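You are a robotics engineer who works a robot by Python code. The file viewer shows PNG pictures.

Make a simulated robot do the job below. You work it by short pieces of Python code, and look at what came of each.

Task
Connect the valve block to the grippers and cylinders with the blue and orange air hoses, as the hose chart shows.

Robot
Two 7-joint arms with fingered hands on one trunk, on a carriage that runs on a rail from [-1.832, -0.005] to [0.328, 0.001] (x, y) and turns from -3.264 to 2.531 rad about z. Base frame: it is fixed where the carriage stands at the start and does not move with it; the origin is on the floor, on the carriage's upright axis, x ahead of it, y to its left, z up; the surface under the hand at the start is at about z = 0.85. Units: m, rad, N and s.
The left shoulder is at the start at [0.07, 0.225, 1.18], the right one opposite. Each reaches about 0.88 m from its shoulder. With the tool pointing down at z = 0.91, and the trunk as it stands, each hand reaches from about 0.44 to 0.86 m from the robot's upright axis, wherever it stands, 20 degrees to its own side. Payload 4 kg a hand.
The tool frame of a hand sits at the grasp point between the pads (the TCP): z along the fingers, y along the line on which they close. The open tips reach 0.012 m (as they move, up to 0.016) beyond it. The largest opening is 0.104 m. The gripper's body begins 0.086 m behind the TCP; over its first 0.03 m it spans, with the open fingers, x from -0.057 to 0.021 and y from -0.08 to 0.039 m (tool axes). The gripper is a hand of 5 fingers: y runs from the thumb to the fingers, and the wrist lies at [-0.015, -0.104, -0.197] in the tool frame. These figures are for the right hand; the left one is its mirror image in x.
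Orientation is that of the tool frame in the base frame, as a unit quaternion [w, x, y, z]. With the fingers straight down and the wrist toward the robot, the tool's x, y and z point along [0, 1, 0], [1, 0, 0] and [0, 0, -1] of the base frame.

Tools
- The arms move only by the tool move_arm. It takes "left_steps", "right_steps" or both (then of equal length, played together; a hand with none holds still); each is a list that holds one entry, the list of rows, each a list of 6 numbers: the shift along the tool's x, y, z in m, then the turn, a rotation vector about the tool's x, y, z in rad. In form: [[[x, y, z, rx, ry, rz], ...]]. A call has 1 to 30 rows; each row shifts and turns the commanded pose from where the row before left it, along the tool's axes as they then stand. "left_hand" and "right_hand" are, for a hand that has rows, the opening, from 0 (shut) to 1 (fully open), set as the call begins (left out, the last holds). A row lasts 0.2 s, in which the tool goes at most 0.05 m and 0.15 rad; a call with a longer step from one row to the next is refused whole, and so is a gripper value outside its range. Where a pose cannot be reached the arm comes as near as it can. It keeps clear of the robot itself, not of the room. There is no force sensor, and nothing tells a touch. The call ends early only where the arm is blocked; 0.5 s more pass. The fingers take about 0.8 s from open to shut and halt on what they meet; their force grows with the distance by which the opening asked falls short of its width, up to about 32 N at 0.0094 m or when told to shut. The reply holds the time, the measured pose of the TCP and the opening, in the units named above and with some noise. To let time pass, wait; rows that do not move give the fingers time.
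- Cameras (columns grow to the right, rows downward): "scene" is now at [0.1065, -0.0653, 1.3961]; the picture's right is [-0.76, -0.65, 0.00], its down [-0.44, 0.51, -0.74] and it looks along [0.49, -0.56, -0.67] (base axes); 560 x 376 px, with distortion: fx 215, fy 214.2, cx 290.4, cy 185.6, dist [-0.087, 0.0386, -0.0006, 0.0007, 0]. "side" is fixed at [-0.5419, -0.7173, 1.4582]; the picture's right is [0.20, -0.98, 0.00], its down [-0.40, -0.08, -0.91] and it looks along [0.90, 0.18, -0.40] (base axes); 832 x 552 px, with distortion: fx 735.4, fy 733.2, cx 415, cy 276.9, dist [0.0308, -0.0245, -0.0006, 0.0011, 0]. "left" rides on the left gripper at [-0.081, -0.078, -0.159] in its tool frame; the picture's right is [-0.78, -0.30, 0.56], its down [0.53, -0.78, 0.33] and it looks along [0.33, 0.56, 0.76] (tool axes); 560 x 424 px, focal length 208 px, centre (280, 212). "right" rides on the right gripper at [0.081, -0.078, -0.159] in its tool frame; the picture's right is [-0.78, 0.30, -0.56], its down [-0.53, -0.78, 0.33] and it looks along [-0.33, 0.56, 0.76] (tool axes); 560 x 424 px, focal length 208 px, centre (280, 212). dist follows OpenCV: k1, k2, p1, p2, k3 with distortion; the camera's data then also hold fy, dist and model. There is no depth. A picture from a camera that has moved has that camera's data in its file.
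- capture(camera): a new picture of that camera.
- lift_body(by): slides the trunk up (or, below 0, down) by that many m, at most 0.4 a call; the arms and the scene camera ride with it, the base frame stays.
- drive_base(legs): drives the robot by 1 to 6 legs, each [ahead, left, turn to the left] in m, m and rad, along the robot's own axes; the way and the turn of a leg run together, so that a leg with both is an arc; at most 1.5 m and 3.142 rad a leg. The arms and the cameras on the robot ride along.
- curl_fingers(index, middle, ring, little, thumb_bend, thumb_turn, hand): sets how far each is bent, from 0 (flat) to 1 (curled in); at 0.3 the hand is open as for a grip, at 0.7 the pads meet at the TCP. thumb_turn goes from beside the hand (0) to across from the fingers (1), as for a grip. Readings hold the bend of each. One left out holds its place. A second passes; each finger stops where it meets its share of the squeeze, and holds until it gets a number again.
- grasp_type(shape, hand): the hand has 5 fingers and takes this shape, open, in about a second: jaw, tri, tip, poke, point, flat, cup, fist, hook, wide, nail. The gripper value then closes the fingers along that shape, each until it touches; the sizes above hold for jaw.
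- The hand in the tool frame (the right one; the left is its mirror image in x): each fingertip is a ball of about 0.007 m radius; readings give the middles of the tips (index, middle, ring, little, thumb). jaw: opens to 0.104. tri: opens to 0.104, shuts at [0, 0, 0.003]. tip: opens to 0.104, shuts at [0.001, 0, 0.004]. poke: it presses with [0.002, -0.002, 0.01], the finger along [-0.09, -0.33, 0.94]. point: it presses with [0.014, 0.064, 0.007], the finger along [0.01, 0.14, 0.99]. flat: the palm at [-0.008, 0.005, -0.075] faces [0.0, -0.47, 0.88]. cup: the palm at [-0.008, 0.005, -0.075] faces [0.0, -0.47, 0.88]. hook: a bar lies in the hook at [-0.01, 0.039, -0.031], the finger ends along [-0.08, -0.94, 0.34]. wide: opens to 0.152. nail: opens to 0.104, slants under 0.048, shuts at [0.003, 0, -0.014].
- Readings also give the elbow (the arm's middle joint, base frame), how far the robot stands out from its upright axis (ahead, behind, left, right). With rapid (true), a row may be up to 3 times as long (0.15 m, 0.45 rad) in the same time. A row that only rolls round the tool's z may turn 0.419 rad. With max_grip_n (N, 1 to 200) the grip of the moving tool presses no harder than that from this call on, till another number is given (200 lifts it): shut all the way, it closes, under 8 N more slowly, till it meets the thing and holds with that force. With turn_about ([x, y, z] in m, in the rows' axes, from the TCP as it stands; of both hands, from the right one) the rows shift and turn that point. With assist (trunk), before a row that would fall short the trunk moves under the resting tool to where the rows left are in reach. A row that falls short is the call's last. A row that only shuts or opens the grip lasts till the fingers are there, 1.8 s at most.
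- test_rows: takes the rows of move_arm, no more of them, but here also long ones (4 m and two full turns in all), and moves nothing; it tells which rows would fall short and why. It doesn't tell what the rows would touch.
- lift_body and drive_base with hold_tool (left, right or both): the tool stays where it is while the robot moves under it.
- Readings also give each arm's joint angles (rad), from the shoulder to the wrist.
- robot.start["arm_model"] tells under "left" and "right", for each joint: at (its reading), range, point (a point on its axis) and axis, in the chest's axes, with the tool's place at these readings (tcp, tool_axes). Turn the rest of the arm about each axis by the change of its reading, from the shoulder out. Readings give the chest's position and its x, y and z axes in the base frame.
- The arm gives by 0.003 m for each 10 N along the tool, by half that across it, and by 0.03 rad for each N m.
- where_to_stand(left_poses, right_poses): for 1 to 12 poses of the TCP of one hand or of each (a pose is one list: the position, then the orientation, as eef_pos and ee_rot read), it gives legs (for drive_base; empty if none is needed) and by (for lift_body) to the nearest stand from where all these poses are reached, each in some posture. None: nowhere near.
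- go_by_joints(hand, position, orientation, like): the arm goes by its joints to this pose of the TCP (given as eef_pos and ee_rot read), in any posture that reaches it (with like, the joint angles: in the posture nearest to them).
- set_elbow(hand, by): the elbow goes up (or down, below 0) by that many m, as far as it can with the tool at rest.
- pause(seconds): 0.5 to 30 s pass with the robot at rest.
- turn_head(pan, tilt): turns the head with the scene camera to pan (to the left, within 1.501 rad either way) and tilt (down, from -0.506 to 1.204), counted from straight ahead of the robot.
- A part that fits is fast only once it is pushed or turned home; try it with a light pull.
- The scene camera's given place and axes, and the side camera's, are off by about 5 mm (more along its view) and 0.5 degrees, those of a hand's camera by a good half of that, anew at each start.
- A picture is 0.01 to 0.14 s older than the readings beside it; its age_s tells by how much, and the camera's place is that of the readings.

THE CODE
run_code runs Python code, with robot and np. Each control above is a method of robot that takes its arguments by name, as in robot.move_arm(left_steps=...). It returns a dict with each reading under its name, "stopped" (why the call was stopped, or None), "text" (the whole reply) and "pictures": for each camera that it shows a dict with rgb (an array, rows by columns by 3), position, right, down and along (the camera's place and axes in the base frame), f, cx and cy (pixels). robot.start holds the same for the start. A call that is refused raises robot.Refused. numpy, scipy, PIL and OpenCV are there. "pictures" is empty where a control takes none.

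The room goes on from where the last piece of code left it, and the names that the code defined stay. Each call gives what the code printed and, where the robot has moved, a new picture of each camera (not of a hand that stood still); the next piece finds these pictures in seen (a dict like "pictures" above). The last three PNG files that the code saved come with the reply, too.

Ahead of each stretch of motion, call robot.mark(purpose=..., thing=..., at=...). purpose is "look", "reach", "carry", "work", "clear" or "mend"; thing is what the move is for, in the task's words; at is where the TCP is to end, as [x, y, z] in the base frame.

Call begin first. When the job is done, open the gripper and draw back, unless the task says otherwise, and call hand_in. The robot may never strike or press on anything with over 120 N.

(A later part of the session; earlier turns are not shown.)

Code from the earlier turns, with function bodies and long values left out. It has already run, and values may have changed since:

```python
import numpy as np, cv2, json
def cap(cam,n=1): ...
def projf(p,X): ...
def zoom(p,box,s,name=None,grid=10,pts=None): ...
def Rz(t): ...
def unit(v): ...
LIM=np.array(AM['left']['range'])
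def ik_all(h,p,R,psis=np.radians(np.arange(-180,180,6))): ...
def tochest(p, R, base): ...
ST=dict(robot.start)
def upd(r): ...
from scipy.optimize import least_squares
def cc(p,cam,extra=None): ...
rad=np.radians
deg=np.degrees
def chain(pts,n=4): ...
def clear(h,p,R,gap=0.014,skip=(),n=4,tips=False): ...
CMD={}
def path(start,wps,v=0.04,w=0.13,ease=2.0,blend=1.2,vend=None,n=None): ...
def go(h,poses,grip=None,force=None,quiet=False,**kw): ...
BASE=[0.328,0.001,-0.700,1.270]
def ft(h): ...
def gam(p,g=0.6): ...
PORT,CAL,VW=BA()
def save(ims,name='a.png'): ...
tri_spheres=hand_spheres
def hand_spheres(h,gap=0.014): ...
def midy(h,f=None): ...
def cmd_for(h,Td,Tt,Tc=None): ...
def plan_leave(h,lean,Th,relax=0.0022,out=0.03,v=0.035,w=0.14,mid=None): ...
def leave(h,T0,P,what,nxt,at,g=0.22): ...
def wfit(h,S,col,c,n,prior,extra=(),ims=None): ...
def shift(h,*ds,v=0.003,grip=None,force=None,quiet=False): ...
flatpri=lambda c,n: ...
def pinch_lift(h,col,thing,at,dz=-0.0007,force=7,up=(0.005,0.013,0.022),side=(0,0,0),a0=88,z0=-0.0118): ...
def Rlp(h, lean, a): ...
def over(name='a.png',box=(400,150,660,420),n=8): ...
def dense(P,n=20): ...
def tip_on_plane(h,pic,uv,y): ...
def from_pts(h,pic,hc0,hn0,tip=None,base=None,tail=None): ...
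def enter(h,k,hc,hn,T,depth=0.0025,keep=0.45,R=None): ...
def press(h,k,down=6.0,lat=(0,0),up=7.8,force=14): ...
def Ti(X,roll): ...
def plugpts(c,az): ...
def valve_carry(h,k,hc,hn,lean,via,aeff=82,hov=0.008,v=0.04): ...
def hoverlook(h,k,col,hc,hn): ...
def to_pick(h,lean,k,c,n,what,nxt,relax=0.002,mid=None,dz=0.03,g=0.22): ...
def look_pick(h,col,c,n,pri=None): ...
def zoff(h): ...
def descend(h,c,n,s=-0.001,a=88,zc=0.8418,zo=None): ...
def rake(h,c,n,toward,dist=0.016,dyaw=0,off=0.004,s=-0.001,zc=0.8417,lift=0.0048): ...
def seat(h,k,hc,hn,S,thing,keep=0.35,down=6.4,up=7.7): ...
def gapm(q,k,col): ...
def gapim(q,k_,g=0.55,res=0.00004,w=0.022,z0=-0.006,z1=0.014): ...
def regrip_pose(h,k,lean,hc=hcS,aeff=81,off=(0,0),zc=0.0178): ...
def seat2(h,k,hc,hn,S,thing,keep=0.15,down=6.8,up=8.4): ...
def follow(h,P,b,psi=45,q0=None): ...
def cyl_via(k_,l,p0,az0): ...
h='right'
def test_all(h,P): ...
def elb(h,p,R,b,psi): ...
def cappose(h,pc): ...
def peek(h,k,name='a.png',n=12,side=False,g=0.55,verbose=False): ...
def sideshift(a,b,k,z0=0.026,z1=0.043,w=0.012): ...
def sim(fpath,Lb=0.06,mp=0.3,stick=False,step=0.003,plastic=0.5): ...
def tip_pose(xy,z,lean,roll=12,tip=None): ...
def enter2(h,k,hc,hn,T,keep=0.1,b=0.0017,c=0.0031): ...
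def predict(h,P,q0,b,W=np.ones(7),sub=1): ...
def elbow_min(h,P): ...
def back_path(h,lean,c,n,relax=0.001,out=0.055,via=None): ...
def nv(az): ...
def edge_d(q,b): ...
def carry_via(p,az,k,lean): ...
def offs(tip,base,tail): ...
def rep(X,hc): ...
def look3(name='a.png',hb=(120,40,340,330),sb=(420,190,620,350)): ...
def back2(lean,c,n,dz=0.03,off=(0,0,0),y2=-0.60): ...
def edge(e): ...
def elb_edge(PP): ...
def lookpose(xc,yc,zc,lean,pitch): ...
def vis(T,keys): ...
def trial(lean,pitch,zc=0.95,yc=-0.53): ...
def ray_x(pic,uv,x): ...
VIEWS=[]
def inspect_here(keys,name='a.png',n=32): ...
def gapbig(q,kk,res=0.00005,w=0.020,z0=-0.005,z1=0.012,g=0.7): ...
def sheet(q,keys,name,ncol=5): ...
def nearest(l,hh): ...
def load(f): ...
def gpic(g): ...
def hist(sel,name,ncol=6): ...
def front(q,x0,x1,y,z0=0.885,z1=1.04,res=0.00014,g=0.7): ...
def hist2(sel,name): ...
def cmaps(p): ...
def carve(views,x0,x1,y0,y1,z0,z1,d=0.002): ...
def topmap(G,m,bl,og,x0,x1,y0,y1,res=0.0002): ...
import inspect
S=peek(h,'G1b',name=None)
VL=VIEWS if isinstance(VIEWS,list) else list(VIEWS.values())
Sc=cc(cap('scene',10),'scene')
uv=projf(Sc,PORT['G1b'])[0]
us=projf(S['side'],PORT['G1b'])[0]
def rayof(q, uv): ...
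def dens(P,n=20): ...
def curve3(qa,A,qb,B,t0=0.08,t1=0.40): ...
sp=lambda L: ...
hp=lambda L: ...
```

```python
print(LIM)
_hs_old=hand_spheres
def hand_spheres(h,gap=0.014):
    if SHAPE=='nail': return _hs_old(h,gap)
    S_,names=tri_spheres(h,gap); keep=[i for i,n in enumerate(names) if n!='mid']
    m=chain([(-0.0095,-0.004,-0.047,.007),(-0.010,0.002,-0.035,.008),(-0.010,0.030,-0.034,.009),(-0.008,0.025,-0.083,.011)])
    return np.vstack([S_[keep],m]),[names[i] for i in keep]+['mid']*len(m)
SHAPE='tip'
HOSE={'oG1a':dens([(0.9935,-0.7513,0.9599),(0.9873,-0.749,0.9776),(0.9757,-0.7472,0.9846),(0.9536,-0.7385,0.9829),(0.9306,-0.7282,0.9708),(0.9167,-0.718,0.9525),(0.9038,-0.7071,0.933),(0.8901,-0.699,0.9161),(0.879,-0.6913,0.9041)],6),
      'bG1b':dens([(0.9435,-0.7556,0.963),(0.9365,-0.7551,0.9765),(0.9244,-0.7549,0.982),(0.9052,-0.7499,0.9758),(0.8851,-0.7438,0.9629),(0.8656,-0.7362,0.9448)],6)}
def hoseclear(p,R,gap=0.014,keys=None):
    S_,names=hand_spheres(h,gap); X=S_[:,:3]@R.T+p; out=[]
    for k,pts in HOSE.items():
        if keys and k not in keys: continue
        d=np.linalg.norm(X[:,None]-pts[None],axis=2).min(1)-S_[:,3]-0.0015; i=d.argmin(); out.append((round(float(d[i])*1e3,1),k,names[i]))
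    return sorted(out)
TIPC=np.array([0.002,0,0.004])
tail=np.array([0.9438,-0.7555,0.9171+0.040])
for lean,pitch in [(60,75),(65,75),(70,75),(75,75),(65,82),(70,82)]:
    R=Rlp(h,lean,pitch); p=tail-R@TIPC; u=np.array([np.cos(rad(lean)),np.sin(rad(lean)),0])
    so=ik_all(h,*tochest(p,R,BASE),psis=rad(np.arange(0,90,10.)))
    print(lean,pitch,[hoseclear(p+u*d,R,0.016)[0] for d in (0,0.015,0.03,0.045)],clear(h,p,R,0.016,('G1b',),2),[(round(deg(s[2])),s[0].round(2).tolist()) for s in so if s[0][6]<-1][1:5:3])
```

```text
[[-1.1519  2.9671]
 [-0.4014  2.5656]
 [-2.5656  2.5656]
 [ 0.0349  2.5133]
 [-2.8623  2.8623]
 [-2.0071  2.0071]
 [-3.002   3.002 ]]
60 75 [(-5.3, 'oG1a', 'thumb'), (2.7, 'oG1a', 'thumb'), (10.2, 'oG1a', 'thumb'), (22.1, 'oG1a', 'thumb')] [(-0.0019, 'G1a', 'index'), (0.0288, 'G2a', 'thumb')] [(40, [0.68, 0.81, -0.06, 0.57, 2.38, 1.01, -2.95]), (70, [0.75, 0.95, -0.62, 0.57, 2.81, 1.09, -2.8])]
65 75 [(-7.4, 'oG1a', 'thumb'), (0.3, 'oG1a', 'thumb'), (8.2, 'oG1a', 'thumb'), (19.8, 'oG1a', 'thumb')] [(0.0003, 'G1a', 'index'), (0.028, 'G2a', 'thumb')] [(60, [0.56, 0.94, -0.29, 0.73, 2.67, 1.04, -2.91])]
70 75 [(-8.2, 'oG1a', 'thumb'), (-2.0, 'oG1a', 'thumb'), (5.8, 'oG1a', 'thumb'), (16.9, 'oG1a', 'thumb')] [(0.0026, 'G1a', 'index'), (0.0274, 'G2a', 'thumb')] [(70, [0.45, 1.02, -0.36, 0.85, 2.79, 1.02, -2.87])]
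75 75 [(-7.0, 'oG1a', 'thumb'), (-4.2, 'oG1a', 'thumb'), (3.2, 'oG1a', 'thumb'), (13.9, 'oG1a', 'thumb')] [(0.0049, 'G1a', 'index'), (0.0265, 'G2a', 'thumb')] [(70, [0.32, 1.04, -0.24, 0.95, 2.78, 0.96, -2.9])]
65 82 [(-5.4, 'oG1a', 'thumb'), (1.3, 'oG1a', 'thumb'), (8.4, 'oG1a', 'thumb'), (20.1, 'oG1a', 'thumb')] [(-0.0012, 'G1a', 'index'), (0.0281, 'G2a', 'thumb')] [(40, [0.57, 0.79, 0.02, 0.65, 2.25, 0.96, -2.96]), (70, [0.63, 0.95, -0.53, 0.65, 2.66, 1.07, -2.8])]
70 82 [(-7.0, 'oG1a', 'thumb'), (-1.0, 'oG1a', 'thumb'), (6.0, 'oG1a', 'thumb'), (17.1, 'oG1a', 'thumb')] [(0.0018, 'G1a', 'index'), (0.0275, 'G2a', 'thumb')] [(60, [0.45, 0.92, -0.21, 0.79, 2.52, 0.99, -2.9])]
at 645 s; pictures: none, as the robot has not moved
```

```python
def psi_now():
    p,R=CMD[h]; so=ik_all(h,*tochest(p,R,BASE),psis=rad(np.arange(-180,180,1.))); q=np.array(ST[h+'_joint angles'])
    s=min(so,key=lambda s:((s[0][:4]-q[:4])**2).sum()); return deg(s[2]),s[0]
print(psi_now())
for lean,pitch in [(72,78),(80,75),(90,70)]:
    R=Rlp(h,lean,pitch); p=tail-R@TIPC; u=np.array([np.cos(rad(lean)),np.sin(rad(lean)),0])
    so=ik_all(h,*tochest(p,R,BASE),psis=rad(np.arange(-60,61,15.)))
    print(lean,pitch,[hoseclear(p+u*d,R,0.016)[0] for d in (0,0.015,0.03,0.045)])
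    for s in so: print('   ',round(deg(s[2])),s[0].round(2),(Rz(BASE[2])@s[1]+[BASE[0],BASE[1],BASE[3]]).round(3))
    P=path(CMD[h],[(p+u*0.065+[0,0,0.03],R),(p+u*0.05,R,0.015),(p+u*0.022,R,0.012)],v=0.025)
    print(len(P),test_all(h,P))
```

```text
(np.float64(-47.0), array([ 0.7888,  0.1833,  1.3605,  1.2658,  0.2714, -0.0467, -2.5931]))
72 78 [(-7.6, 'oG1a', 'thumb'), (-2.4, 'oG1a', 'thumb'), (4.9, 'oG1a', 'thumb'), (15.8, 'oG1a', 'thumb')]
    -60 [ 0.95  0.36  1.5   0.87 -2.41 -0.2   0.06] [ 0.728 -0.278  1.075]
    -45 [ 0.84  0.38  1.3   0.87 -1.92 -0.29 -0.2 ] [ 0.709 -0.288  1.052]
    -45 [0.84 0.38 1.3  0.87 1.22 0.29 2.94] [ 0.709 -0.288  1.052]
    -30 [ 0.73  0.42  1.11  0.87 -1.63 -0.4  -0.26] [ 0.688 -0.304  1.035]
    -30 [0.73 0.42 1.11 0.87 1.52 0.4  2.88] [ 0.688 -0.304  1.035]
    -15 [ 0.63  0.48  0.91  0.87 -1.4  -0.52 -0.25] [ 0.667 -0.324  1.023]
    -15 [0.63 0.48 0.91 0.87 1.74 0.52 2.89] [ 0.667 -0.324  1.023]
    0 [ 0.54  0.55  0.72  0.87 -1.21 -0.63 -0.2 ] [ 0.647 -0.348  1.02 ]
    0 [0.54 0.55 0.72 0.87 1.93 0.63 2.95] [ 0.647 -0.348  1.02 ]
    15 [ 0.47  0.64  0.52  0.87 -1.04 -0.73 -0.12] [ 0.629 -0.374  1.023]
    30 [ 0.41  0.74  0.32  0.87 -0.87 -0.82 -0.02] [ 0.616 -0.401  1.035]
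    45 [ 0.38  0.84  0.1   0.87 -0.7  -0.9   0.08] [ 0.607 -0.425  1.052]
    60 [ 0.38  0.95 -0.14  0.87 -0.53 -0.97  0.2 ] [ 0.603 -0.446  1.075]
    60 [ 0.38  0.95 -0.14  0.87  2.61  0.97 -2.95] [ 0.603 -0.446  1.075]
9 every row is in reach
right fingertips at the last pose, as now bent (base frame): [[0.976, -0.722, 0.96], [0.964, -0.687, 0.977], [0.962, -0.681, 0.995], [0.962, -0.677, 1.007], [0.939, -0.709, 0.959]]
80 75 [(-7.4, 'oG1a', 'thumb'), (-7.0, 'oG1a', 'thumb'), (0.6, 'oG1a', 'thumb'), (10.6, 'oG1a', 'thumb')]
    -60 [ 0.94  0.33  1.53  1.02 -0.46 -0.12 -1.89] [ 0.727 -0.269  1.07 ]
    -60 [0.94 0.33 1.53 1.02 2.68 0.12 1.25] [ 0.727 -0.269  1.07 ]
    -45 [ 0.81  0.35  1.34  1.02 -0.87 -0.21 -1.25] [ 0.703 -0.279  1.042]
    -45 [0.81 0.35 1.34 1.02 2.27 0.21 1.9 ] [ 0.703 -0.279  1.042]
    -30 [ 0.68  0.39  1.16  1.02 -0.95 -0.31 -0.93] [ 0.678 -0.297  1.021]
    -30 [0.68 0.39 1.16 1.02 2.19 0.31 2.21] [ 0.678 -0.297  1.021]
    -15 [ 0.57  0.45  0.98  1.02 -0.93 -0.42 -0.71] [ 0.652 -0.32   1.008]
    -15 [0.57 0.45 0.98 1.02 2.21 0.42 2.43] [ 0.652 -0.32   1.008]
    0 [ 0.46  0.53  0.8   1.02 -0.86 -0.52 -0.53] [ 0.627 -0.347  1.003]
    0 [0.46 0.53 0.8  1.02 2.28 0.52 2.61] [ 0.627 -0.347  1.003]
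    15 [ 0.36  0.62  0.62  1.02 -0.78 -0.62 -0.37] [ 0.605 -0.377  1.008]
    15 [0.36 0.62 0.62 1.02 2.36 0.62 2.78] [ 0.605 -0.377  1.008]
    30 [ 0.28  0.73  0.44  1.02 -0.68 -0.7  -0.21] [ 0.587 -0.407  1.021]
    30 [0.28 0.73 0.44 1.02 2.46 0.7  2.94] [ 0.587 -0.407  1.021]
    45 [ 0.22  0.84  0.25  1.02 -0.57 -0.78 -0.05] [ 0.575 -0.436  1.042]
    60 [ 0.2   0.97  0.04  1.02 -0.45 -0.84  0.11] [ 0.569 -0.461  1.07 ]
9 every row is in reach
right fingertips at the last pose, as now bent (base frame): [[0.971, -0.719, 0.961], [0.954, -0.686, 0.98], [0.952, -0.681, 0.998], [0.95, -0.678, 1.01], [0.933, -0.711, 0.96]]
90 70 [(-2.0, 'oG1a', 'thumb'), (-7.2, 'oG1a', 'thumb'), (-5.9, 'oG1a', 'thumb'), (3.9, 'oG1a', 'thumb')]
    -60 [ 0.94  0.35  1.56  1.13  0.04 -0.42 -2.4 ] [ 0.725 -0.274  1.07 ]
    -45 [ 0.79  0.36  1.39  1.13 -0.06 -0.42 -2.04] [ 0.699 -0.284  1.039]
    -30 [ 0.65  0.4   1.22  1.13 -0.15 -0.44 -1.7 ] [ 0.67  -0.301  1.016]
    -15 [ 0.52  0.45  1.05  1.13 -0.23 -0.47 -1.38] [ 0.639 -0.325  1.001]
    0 [ 0.39  0.53  0.89  1.13 -0.27 -0.5  -1.08] [ 0.609 -0.354  0.996]
    15 [ 0.28  0.63  0.73  1.13 -0.3  -0.54 -0.8 ] [ 0.582 -0.385  1.001]
    15 [0.28 0.63 0.73 1.13 2.84 0.54 2.34] [ 0.582 -0.385  1.001]
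    30 [ 0.17  0.73  0.57  1.13 -0.3  -0.59 -0.54] [ 0.56  -0.417  1.016]
    30 [0.17 0.73 0.57 1.13 2.85 0.59 2.6 ] [ 0.56  -0.417  1.016]
    45 [ 0.08  0.85  0.41  1.13 -0.28 -0.63 -0.3 ] [ 0.544 -0.447  1.039]
    60 [ 0.01  0.98  0.24  1.13 -0.24 -0.66 -0.07] [ 0.535 -0.474  1.07 ]
10 every row is in reach
right fingertips at the last pose, as now bent (base frame): [[0.965, -0.715, 0.962], [0.942, -0.688, 0.984], [0.939, -0.685, 1.002], [0.937, -0.683, 1.015], [0.926, -0.714, 0.962]]
at 645 s; pictures: scene, side
```

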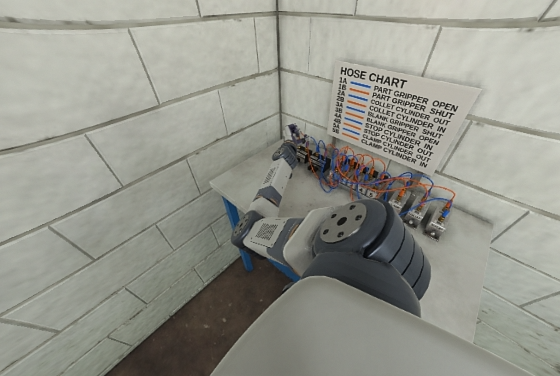

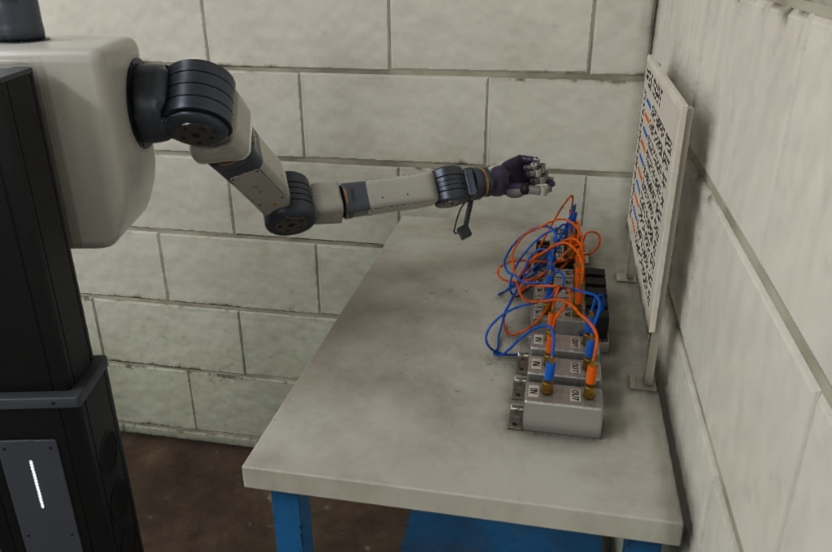

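```python
lean,pitch=75,70
R=Rlp(h,lean,pitch); u=np.array([np.cos(rad(lean)),np.sin(rad(lean)),0]); OFF=np.array([1.5,1.5,-1])*1e-3
tail=np.array([0.9438,-0.7555,0.9171+0.0388]); p=tail-R@TIPC-OFF
P=path(CMD[h],[(p+u*0.062+[-0.008,0,0.045],Rlp(h,82,74)),(p+u*0.048+[0,0,0.006],R,0.015),(p+u*0.022,R,0.011)],v=0.02,w=0.11)
print(len(P),[hoseclear(a+OFF,b,0.016)[0] for a,b in P]); print(test_all(h,P)); print(elb_edge(P))
robot.mark(purpose='reach',thing='blue hose plug in the BLANK GRIPPER SHUT port, to press it fully home',at=[float(x) for x in p])
r=upd(robot.grasp_type(shape='tip',hand=h)); ft(h)
r=go(h,P,grip=0.16,force=200); ft(h)
S=peek(h,'G1b',name=None)
save([cv2.resize(gam(S['q'],.7)['rgb'][100:330,120:380],None,fx=4,fy=4,interpolation=cv2.INTER_CUBIC),S['ims'][0]],'a.png')
```

```text
11 [(26.1, 'oG1a', 'index'), (26.6, 'oG1a', 'index'), (30.0, 'oG1a', 'index'), (33.3, 'oG1a', 'index'), (29.7, 'oG1a', 'thumb'), (21.5, 'oG1a', 'thumb'), (15.4, 'oG1a', 'thumb'), (9.3, 'oG1a', 'thumb'), (3.2, 'oG1a', 'thumb'), (0.1, 'oG1a', 'thumb'), (-0.9, 'oG1a', 'thumb')]
every row is in reach
right fingertips at the last pose, as now bent (base frame): [[0.973, -0.723, 0.962], [0.958, -0.691, 0.984], [0.956, -0.687, 1.002], [0.954, -0.685, 1.014], [0.936, -0.712, 0.962]]
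0.12849511004088582
 tips idx [-0.2 58.5  2.2] mid [ -8.6  -4.  -47. ] thumb [  1.6 -58.6   2.4] bend [0.31, 0.93, 0.95, 0.96, 0.34, 0.97]
t=648.2 right at [ 0.9494 -0.7326  0.9596] meas-cmd [ 0.6102  0.1797 -0.5475] [-0.05  0.23  0.16] fk-cmd [ 0.4  1.2 -0.5] gap 0.0154 q [1.18, 0.321, 1.798, 1.016, -0.066, -0.023, -2.599] elbow [0.7555, -0.2566, 1.1312] chest z 1.257
 tips idx [-0.2 14.8  4. ] mid [ -8.6  -4.  -47. ] thumb [  0.1 -16.7   3. ] bend [0.63, 0.93, 0.95, 0.96, 0.64, 1.0]
 (pose from capture) [ 2.3  2.5 -0.3]
 handfix [ 2.   2.1 -0.7]
at 648 s; pictures: scene, right, side, a.png
```

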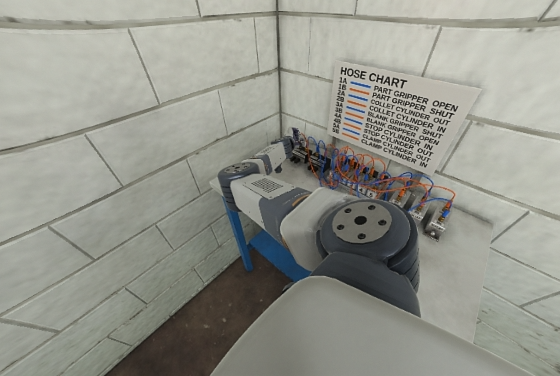

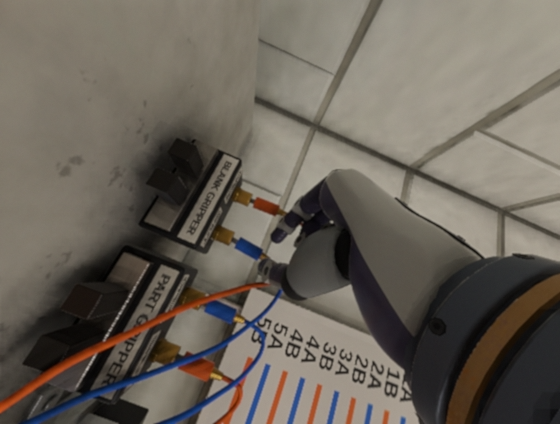

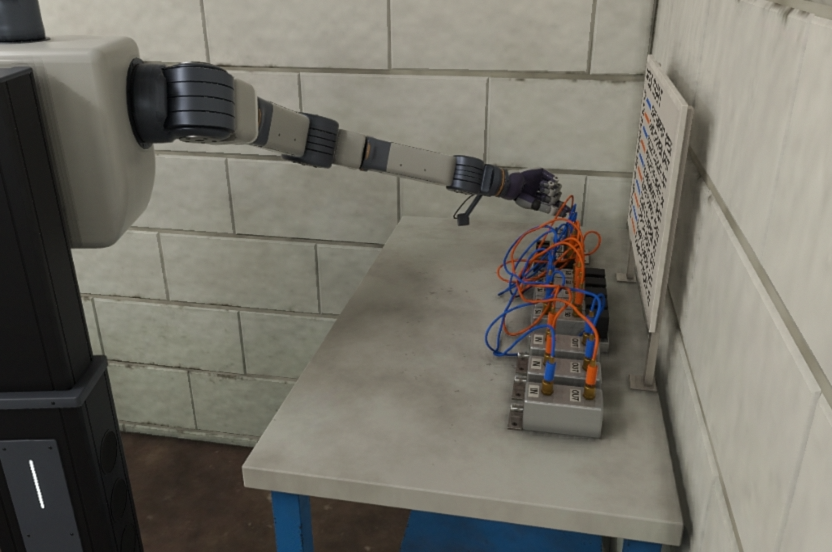

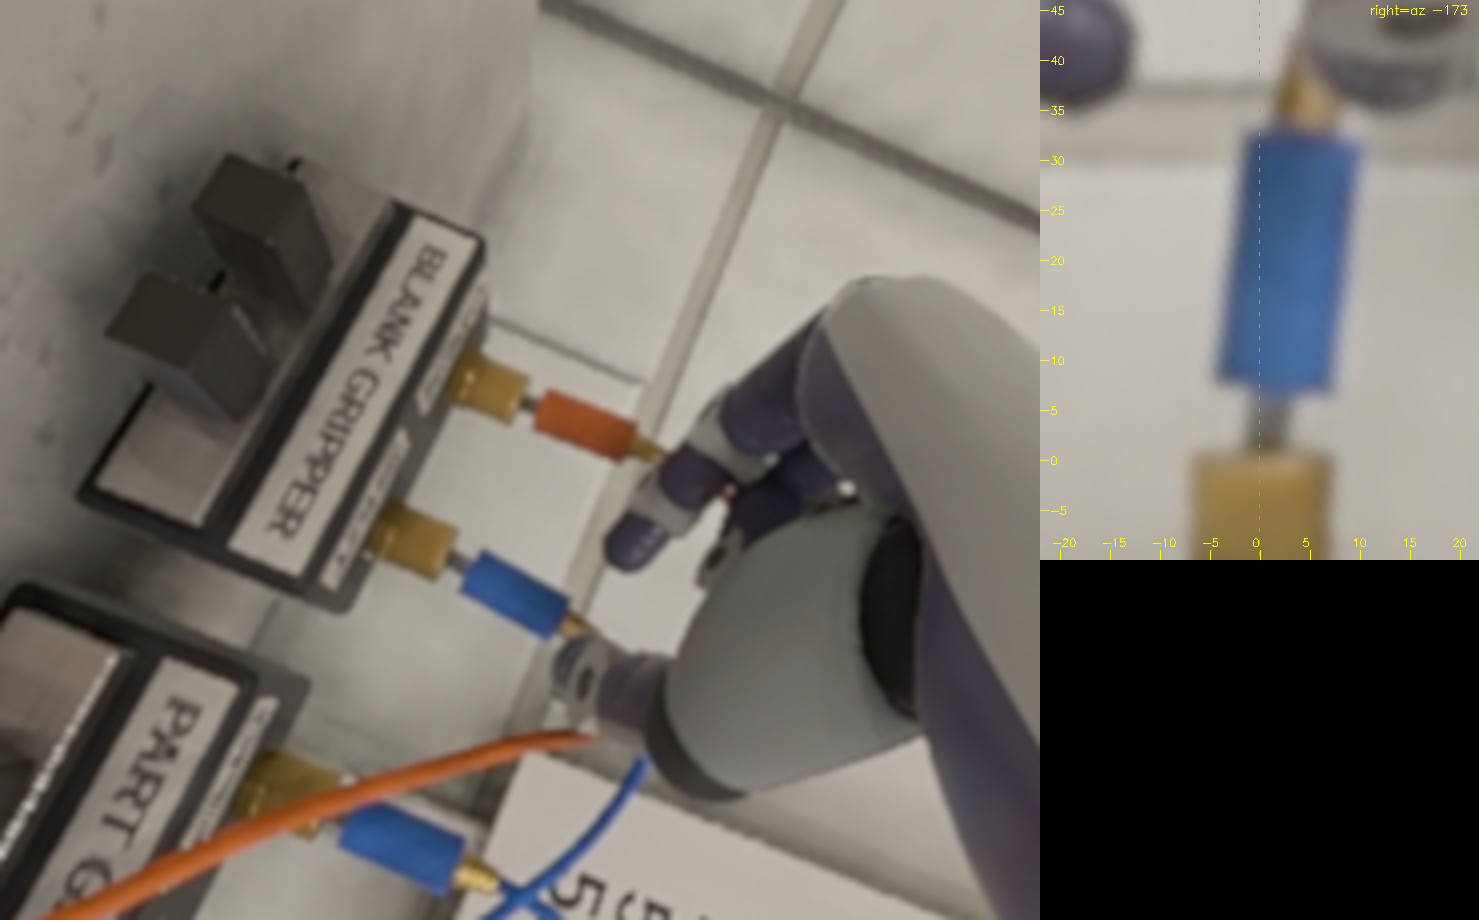

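```python
TIPC=np.array([0,-0.001,0.0035]); OFF=S['d']*1e-3
tail=np.array([0.9437,-0.7548,0.9171+0.0392]); p=tail-R@TIPC-OFF
print((p-CMD[h][0])*1e3)
r=go(h,path(CMD[h],[(p,R)],v=0.007,ease=1.5))
S=peek(h,'G1b',name=None)
def hv(S,box=(120,100,380,330),s=4,g=.7): 
    x0,y0,x1,y1=box; return cv2.resize(gam(S['q'],g)['rgb'][y0:y1,x0:x1],None,fx=s,fy=s,interpolation=cv2.INTER_CUBIC)
us=projf(S['side'],PORT['G1b'])[0]
save([hv(S,(190,170,350,330),4),S['ims'][0],zoom(gam(S['side'],.8),(us[0]-45,us[1]-55,us[0]+20,us[1]+15),9,pts=[us])],'a.png')
```

```text
[ -5.2606 -21.194   -1.9013]
t=649.5 right at [ 0.9446 -0.7534  0.9578] meas-cmd [ 1.0707  0.5736 -0.4461] [0.05 0.11 0.14] fk-cmd [0.7 1.8 0.5] gap 0.0151 q [1.166, 0.38, 1.803, 0.958, -0.073, -0.026, -2.59] elbow [0.7565, -0.2754, 1.1301] chest z 1.2571
 handfix [2.  1.3 0.2]
at 650 s; pictures: scene, right, side, a.png
```

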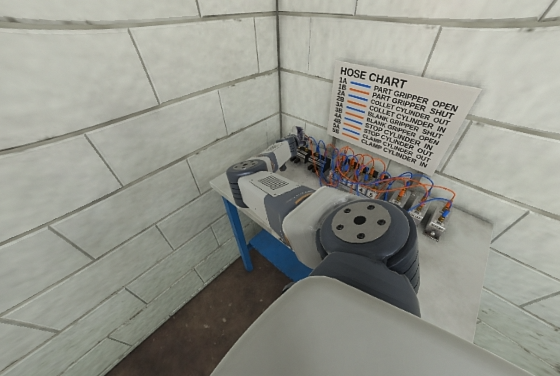

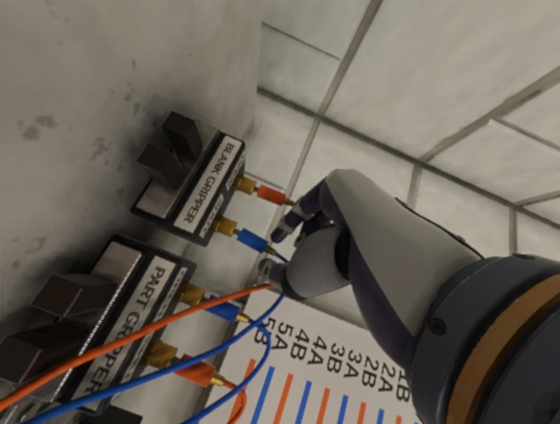

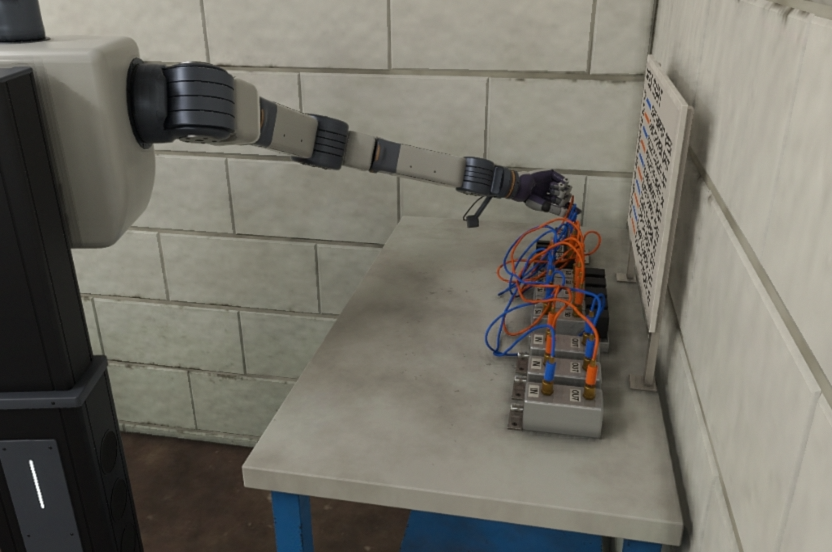

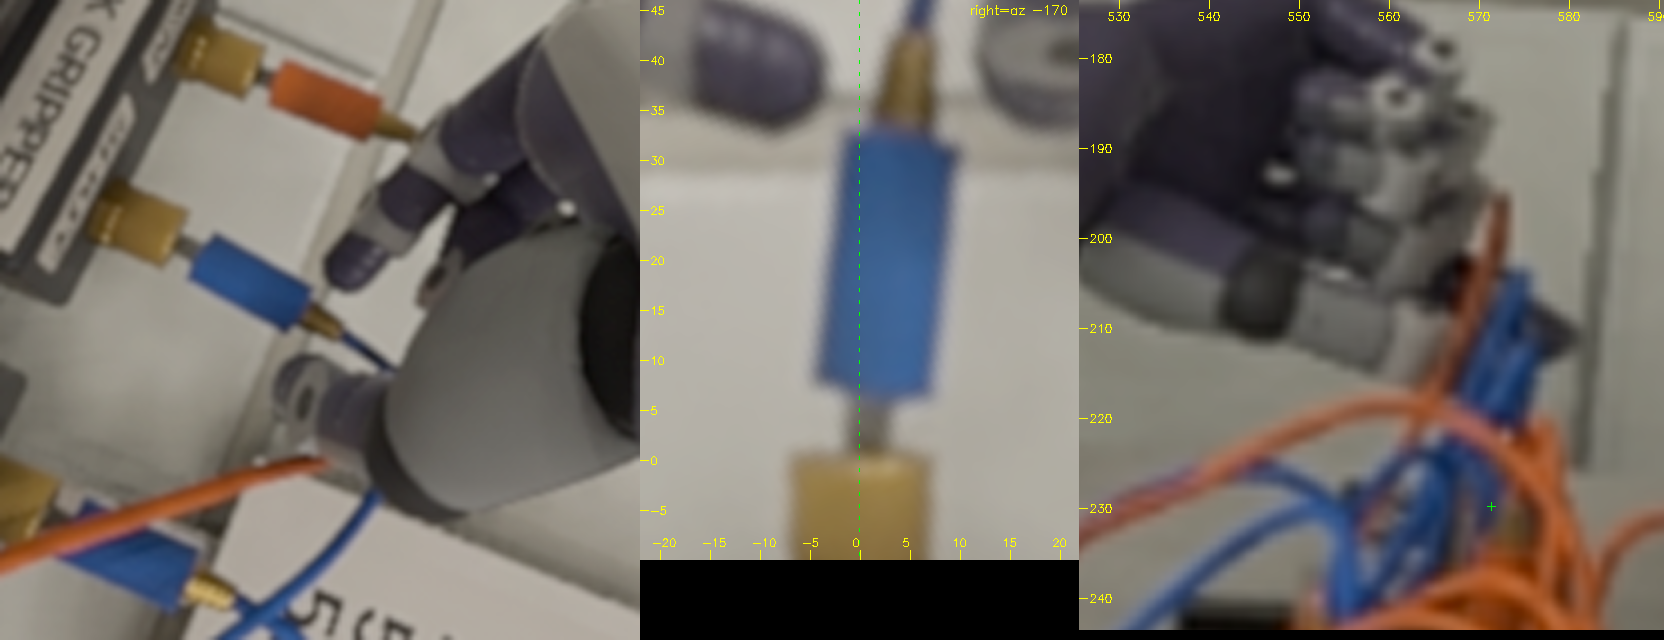

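```python
S0=S
robot.mark(purpose='work',thing='blue hose plug in the BLANK GRIPPER SHUT port: press fully home',at=[float(x) for x in CMD[h][0]+[0.0042,0.001,-0.008]])
r=go(h,[CMD[h]],grip=0,force=10); ft(h)
S1=peek(h,'G1b',name=None)
r=shift(h,(4.0,1.2,-1.0),v=0.002); ft(h)
S=peek(h,'G1b',name=None)
save([S0['ims'][0],S1['ims'][0],S['ims'][0],zoom(gam(S['side'],.8),(us[0]-45,us[1]-55,us[0]+20,us[1]+15),8,pts=[us])],'a.png')
```

```text
t=651.2 right at [ 0.945  -0.7515  0.9601] meas-cmd [1.4707 2.4736 1.8539] [-0.12  0.17  0.21] fk-cmd [2.1 2.8 1.3] gap 0.0 q [1.164, 0.379, 1.799, 0.956, -0.072, -0.026, -2.588] elbow [0.7555, -0.273, 1.1289] chest z 1.2571
 tips idx [2.1 5.2 4.1] mid [ -9.   -4.9 -53.3] thumb [ -0.4 -10.2   4.1] bend [0.67, 0.97, 0.99, 1.0, 0.7, 1.0]
 handfix [2.1 2.3 1.2]
t=652.2 right at [ 0.9488 -0.7518  0.9584] meas-cmd [1.2707 0.9736 1.1539] [-0.12  0.17  0.21] fk-cmd [1.5 2.3 2.3] gap 0.0 q [1.166, 0.384, 1.801, 0.937, -0.075, -0.01, -2.588] elbow [0.7576, -0.2735, 1.1315] chest z 1.2571
 tips idx [2.1 5.2 4.1] mid [ -9.   -2.8 -58.2] thumb [ -0.4 -10.2   4.1] bend [0.67, 1.0, 1.0, 1.0, 0.7, 1.0]
 handfix [2.2 1.7 1.7]
at 653 s; pictures: scene, right, side, a.png
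```

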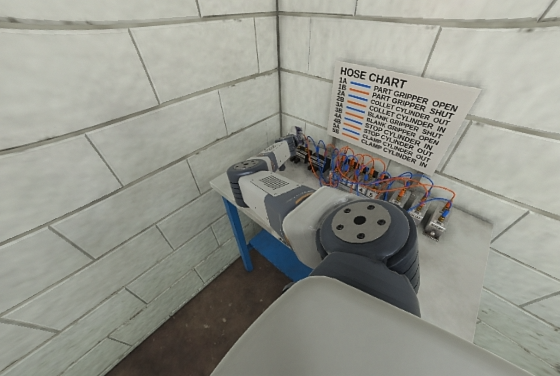

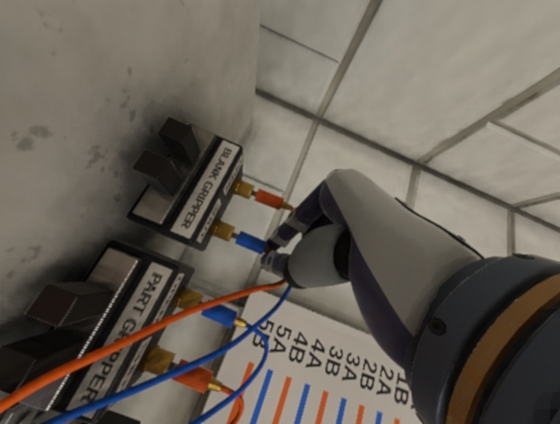

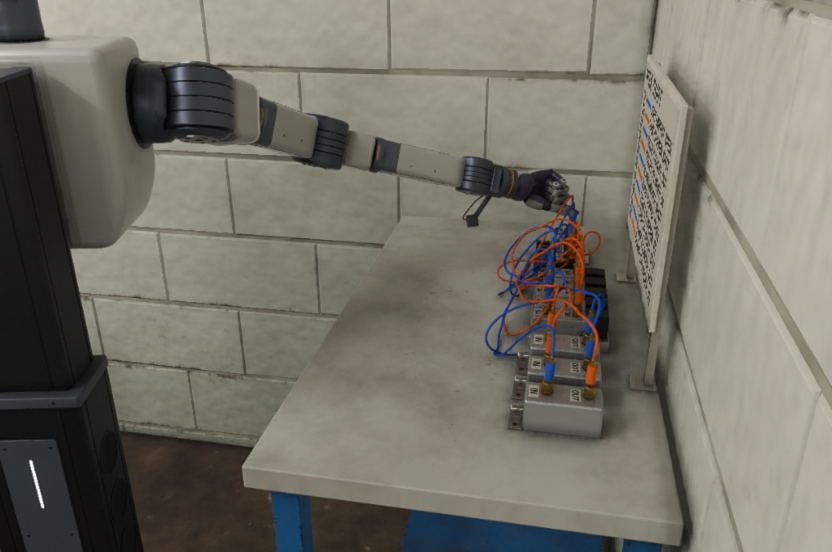

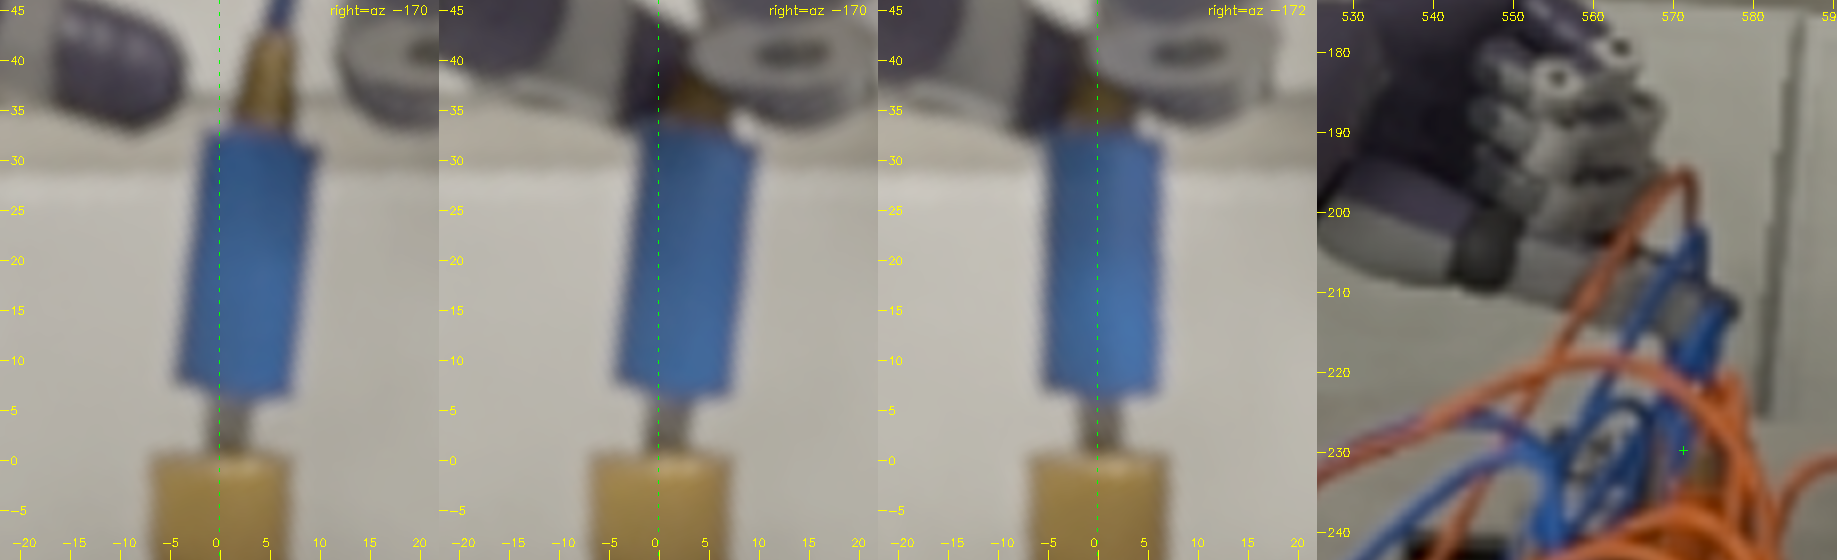

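```python
def tipsW(T): 
    f=np.array(ST[h+'_fingertips']); return f[[0,4]]@T[1].T+T[0]
tw=tipsW(S['T']); print((tw-PORT['G1b'])*1e3, (tw.mean(0)-PORT['G1b'])*1e3)
def circ(im,q,X,r,box,s,col=(0,255,0)):
    uv=projf(q,X)[0]; d=X-q['position']; e1=unit(np.cross(d,[0,0,1.])); e2=unit(np.cross(d,e1))
    pts=projf(q,np.array([X+r*(np.cos(a)*e1+np.sin(a)*e2) for a in np.linspace(0,2*np.pi,24,endpoint=False)]))
    for a,b in pts: cv2.circle(im,(int(round((a-int(box[0])+.5)*s)),int(round((b-int(box[1])+.5)*s))),1,col,-1)
def line3(im,q,A,B,box,s,col=(255,255,0)):
    pts=projf(q,np.linspace(A,B,14))
    for a,b in pts: cv2.circle(im,(int(round((a-int(box[0])+.5)*s)),int(round((b-int(box[1])+.5)*s))),1,col,-1)
sd=cc(cap('side',24),'side',VW['side'])
b1=(215,205,305,285); i1=zoom(gam(S['q'],.55),b1,9); b2=(us[0]-28,us[1]-40,us[0]+17,us[1]+8); i2=zoom(gam(sd,.6),b2,15)
for X in tw: circ(i1,S['q'],X,0.007,b1,9); circ(i2,sd,X,0.007,b2,15)
line3(i1,S['q'],PORT['G1b'],PORT['G1b']+[0,0,0.042],b1,9); line3(i2,sd,PORT['G1b'],PORT['G1b']+[0,0,0.042],b2,15)
save([i1,i2],'a.png')
```

```text
[[ 5.9534 -2.2465 38.4269]
 [-9.143   0.913  40.778 ]] [-1.5948 -0.6668 39.6025]
at 653 s; pictures: a.png
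```

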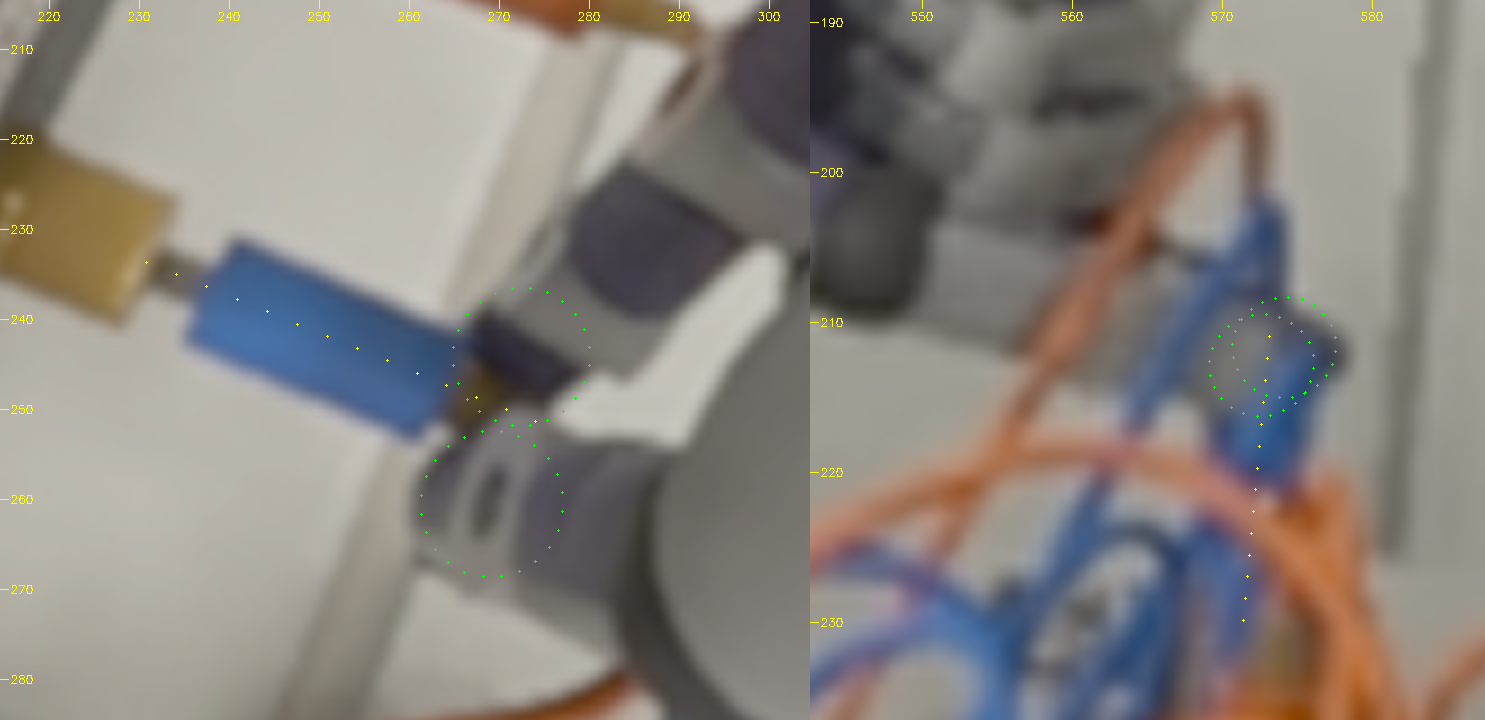

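```python
Sa=S
r=shift(h,(0,0,-2.0),v=0.002,force=14); ft(h); Sb=peek(h,'G1b',name=None)
save([Sa['ims'][0],Sb['ims'][0],np.vstack([gapbig(x['q'],'G1b') for x in (S0,Sa,Sb)])],'a.png')
```

```text
t=653.4 right at [ 0.9493 -0.7507  0.9575] meas-cmd [1.7707 2.0736 2.2539] [-0.12  0.17  0.21] fk-cmd [2.9 2.6 2.7] gap 0.0 q [1.161, 0.384, 1.799, 0.934, -0.073, -0.009, -2.585] elbow [0.7565, -0.2751, 1.1288] chest z 1.2567
 tips idx [2.4 6.1 5.7] mid [ -9.   -2.8 -58.2] thumb [-0.1 -8.5  2.5] bend [0.67, 1.0, 1.0, 1.0, 0.7, 1.0]
 handfix [2.2 1.9 2.7]
at 653 s; pictures: scene, side, a.png
```

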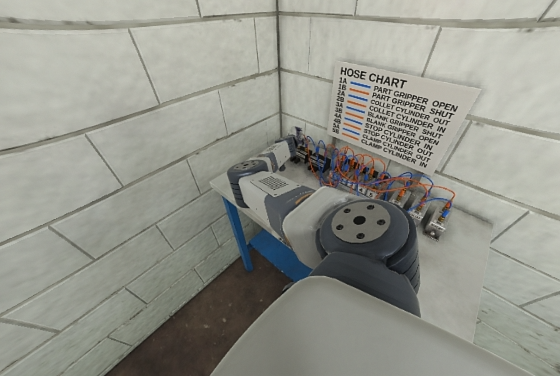

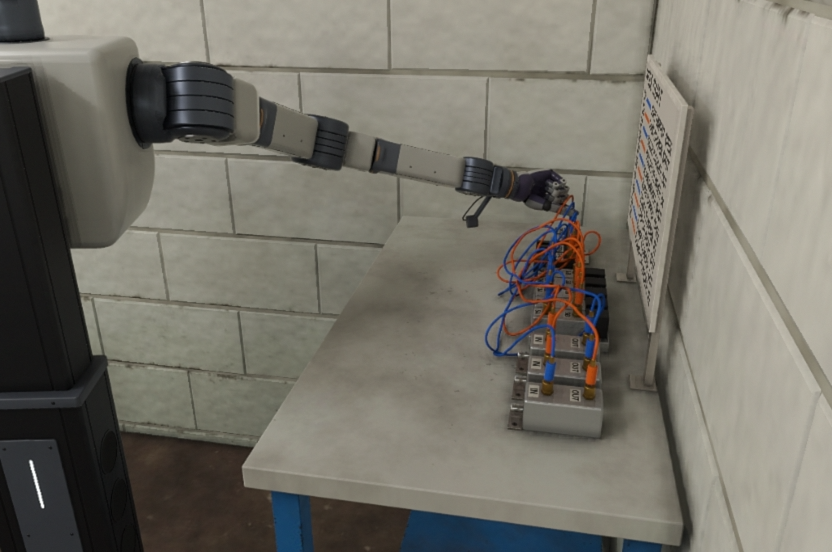

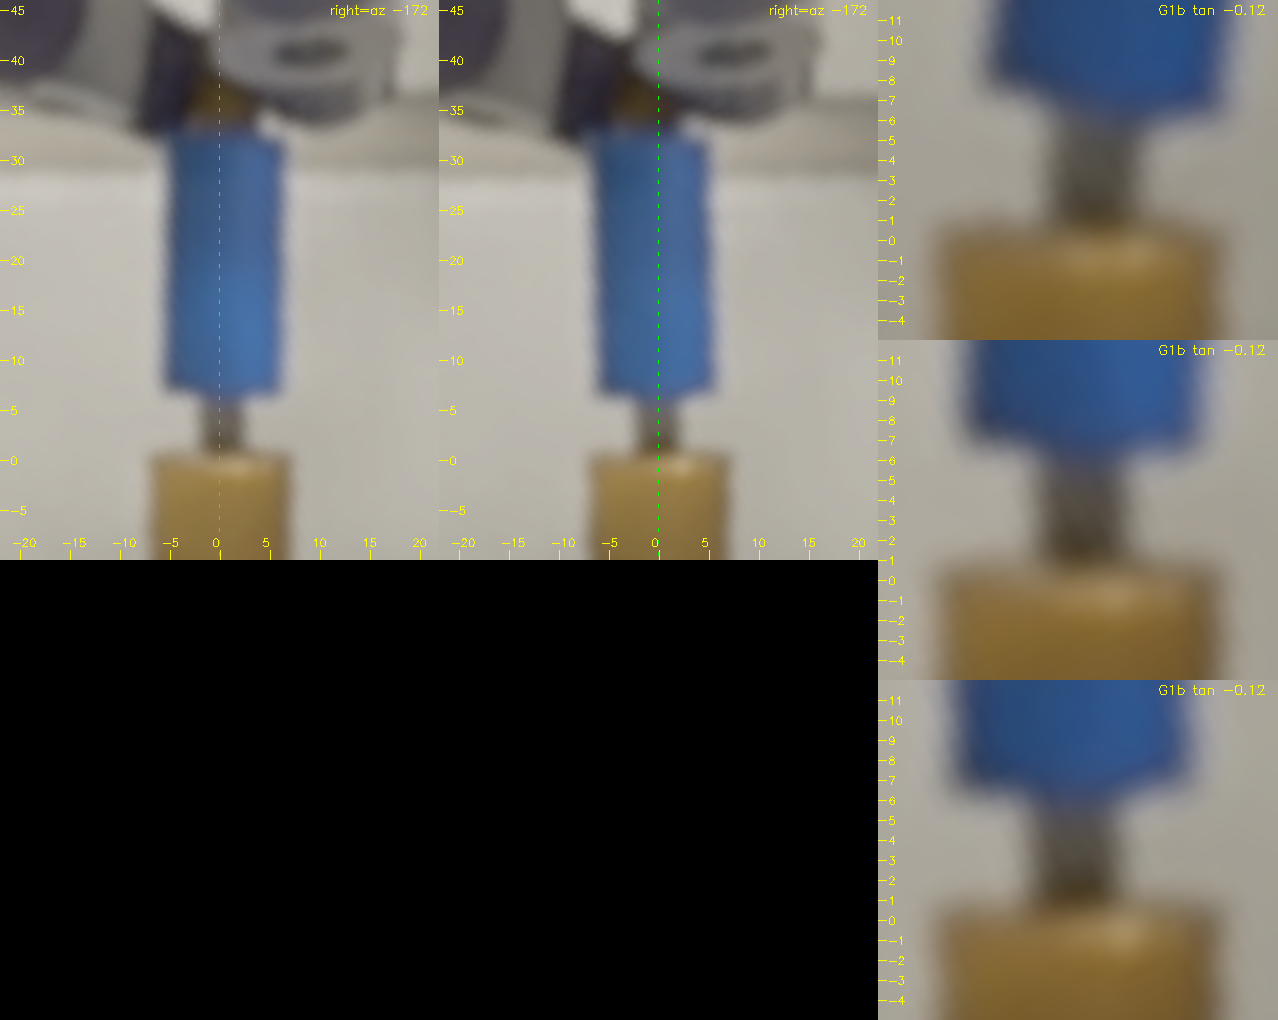

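```python
r=shift(h,(-1.0,0,-2.5),v=0.002); ft(h); Sc_=peek(h,'G1b',name=None)
save([Sb['ims'][0],Sc_['ims'][0],np.vstack([gapbig(x['q'],'G1b') for x in (Sa,Sb,Sc_)])],'a.png')
```

```text
t=654.1 right at [ 0.9489 -0.7501  0.9567] meas-cmd [2.3707 2.6736 3.9539] [-0.25  0.08  0.19] fk-cmd [2.5 2.2 4.4] gap 0.0 q [1.155, 0.384, 1.796, 0.934, -0.072, -0.009, -2.581] elbow [0.7549, -0.2769, 1.1268] chest z 1.2567
 tips idx [2.4 6.1 5.7] mid [ -9.   -2.8 -58.2] thumb [-2.3 -8.3  3.3] bend [0.66, 1.0, 1.0, 1.0, 0.7, 1.0]
 handfix [2.6 2.2 4.5]
at 654 s; pictures: scene, side, a.png
```

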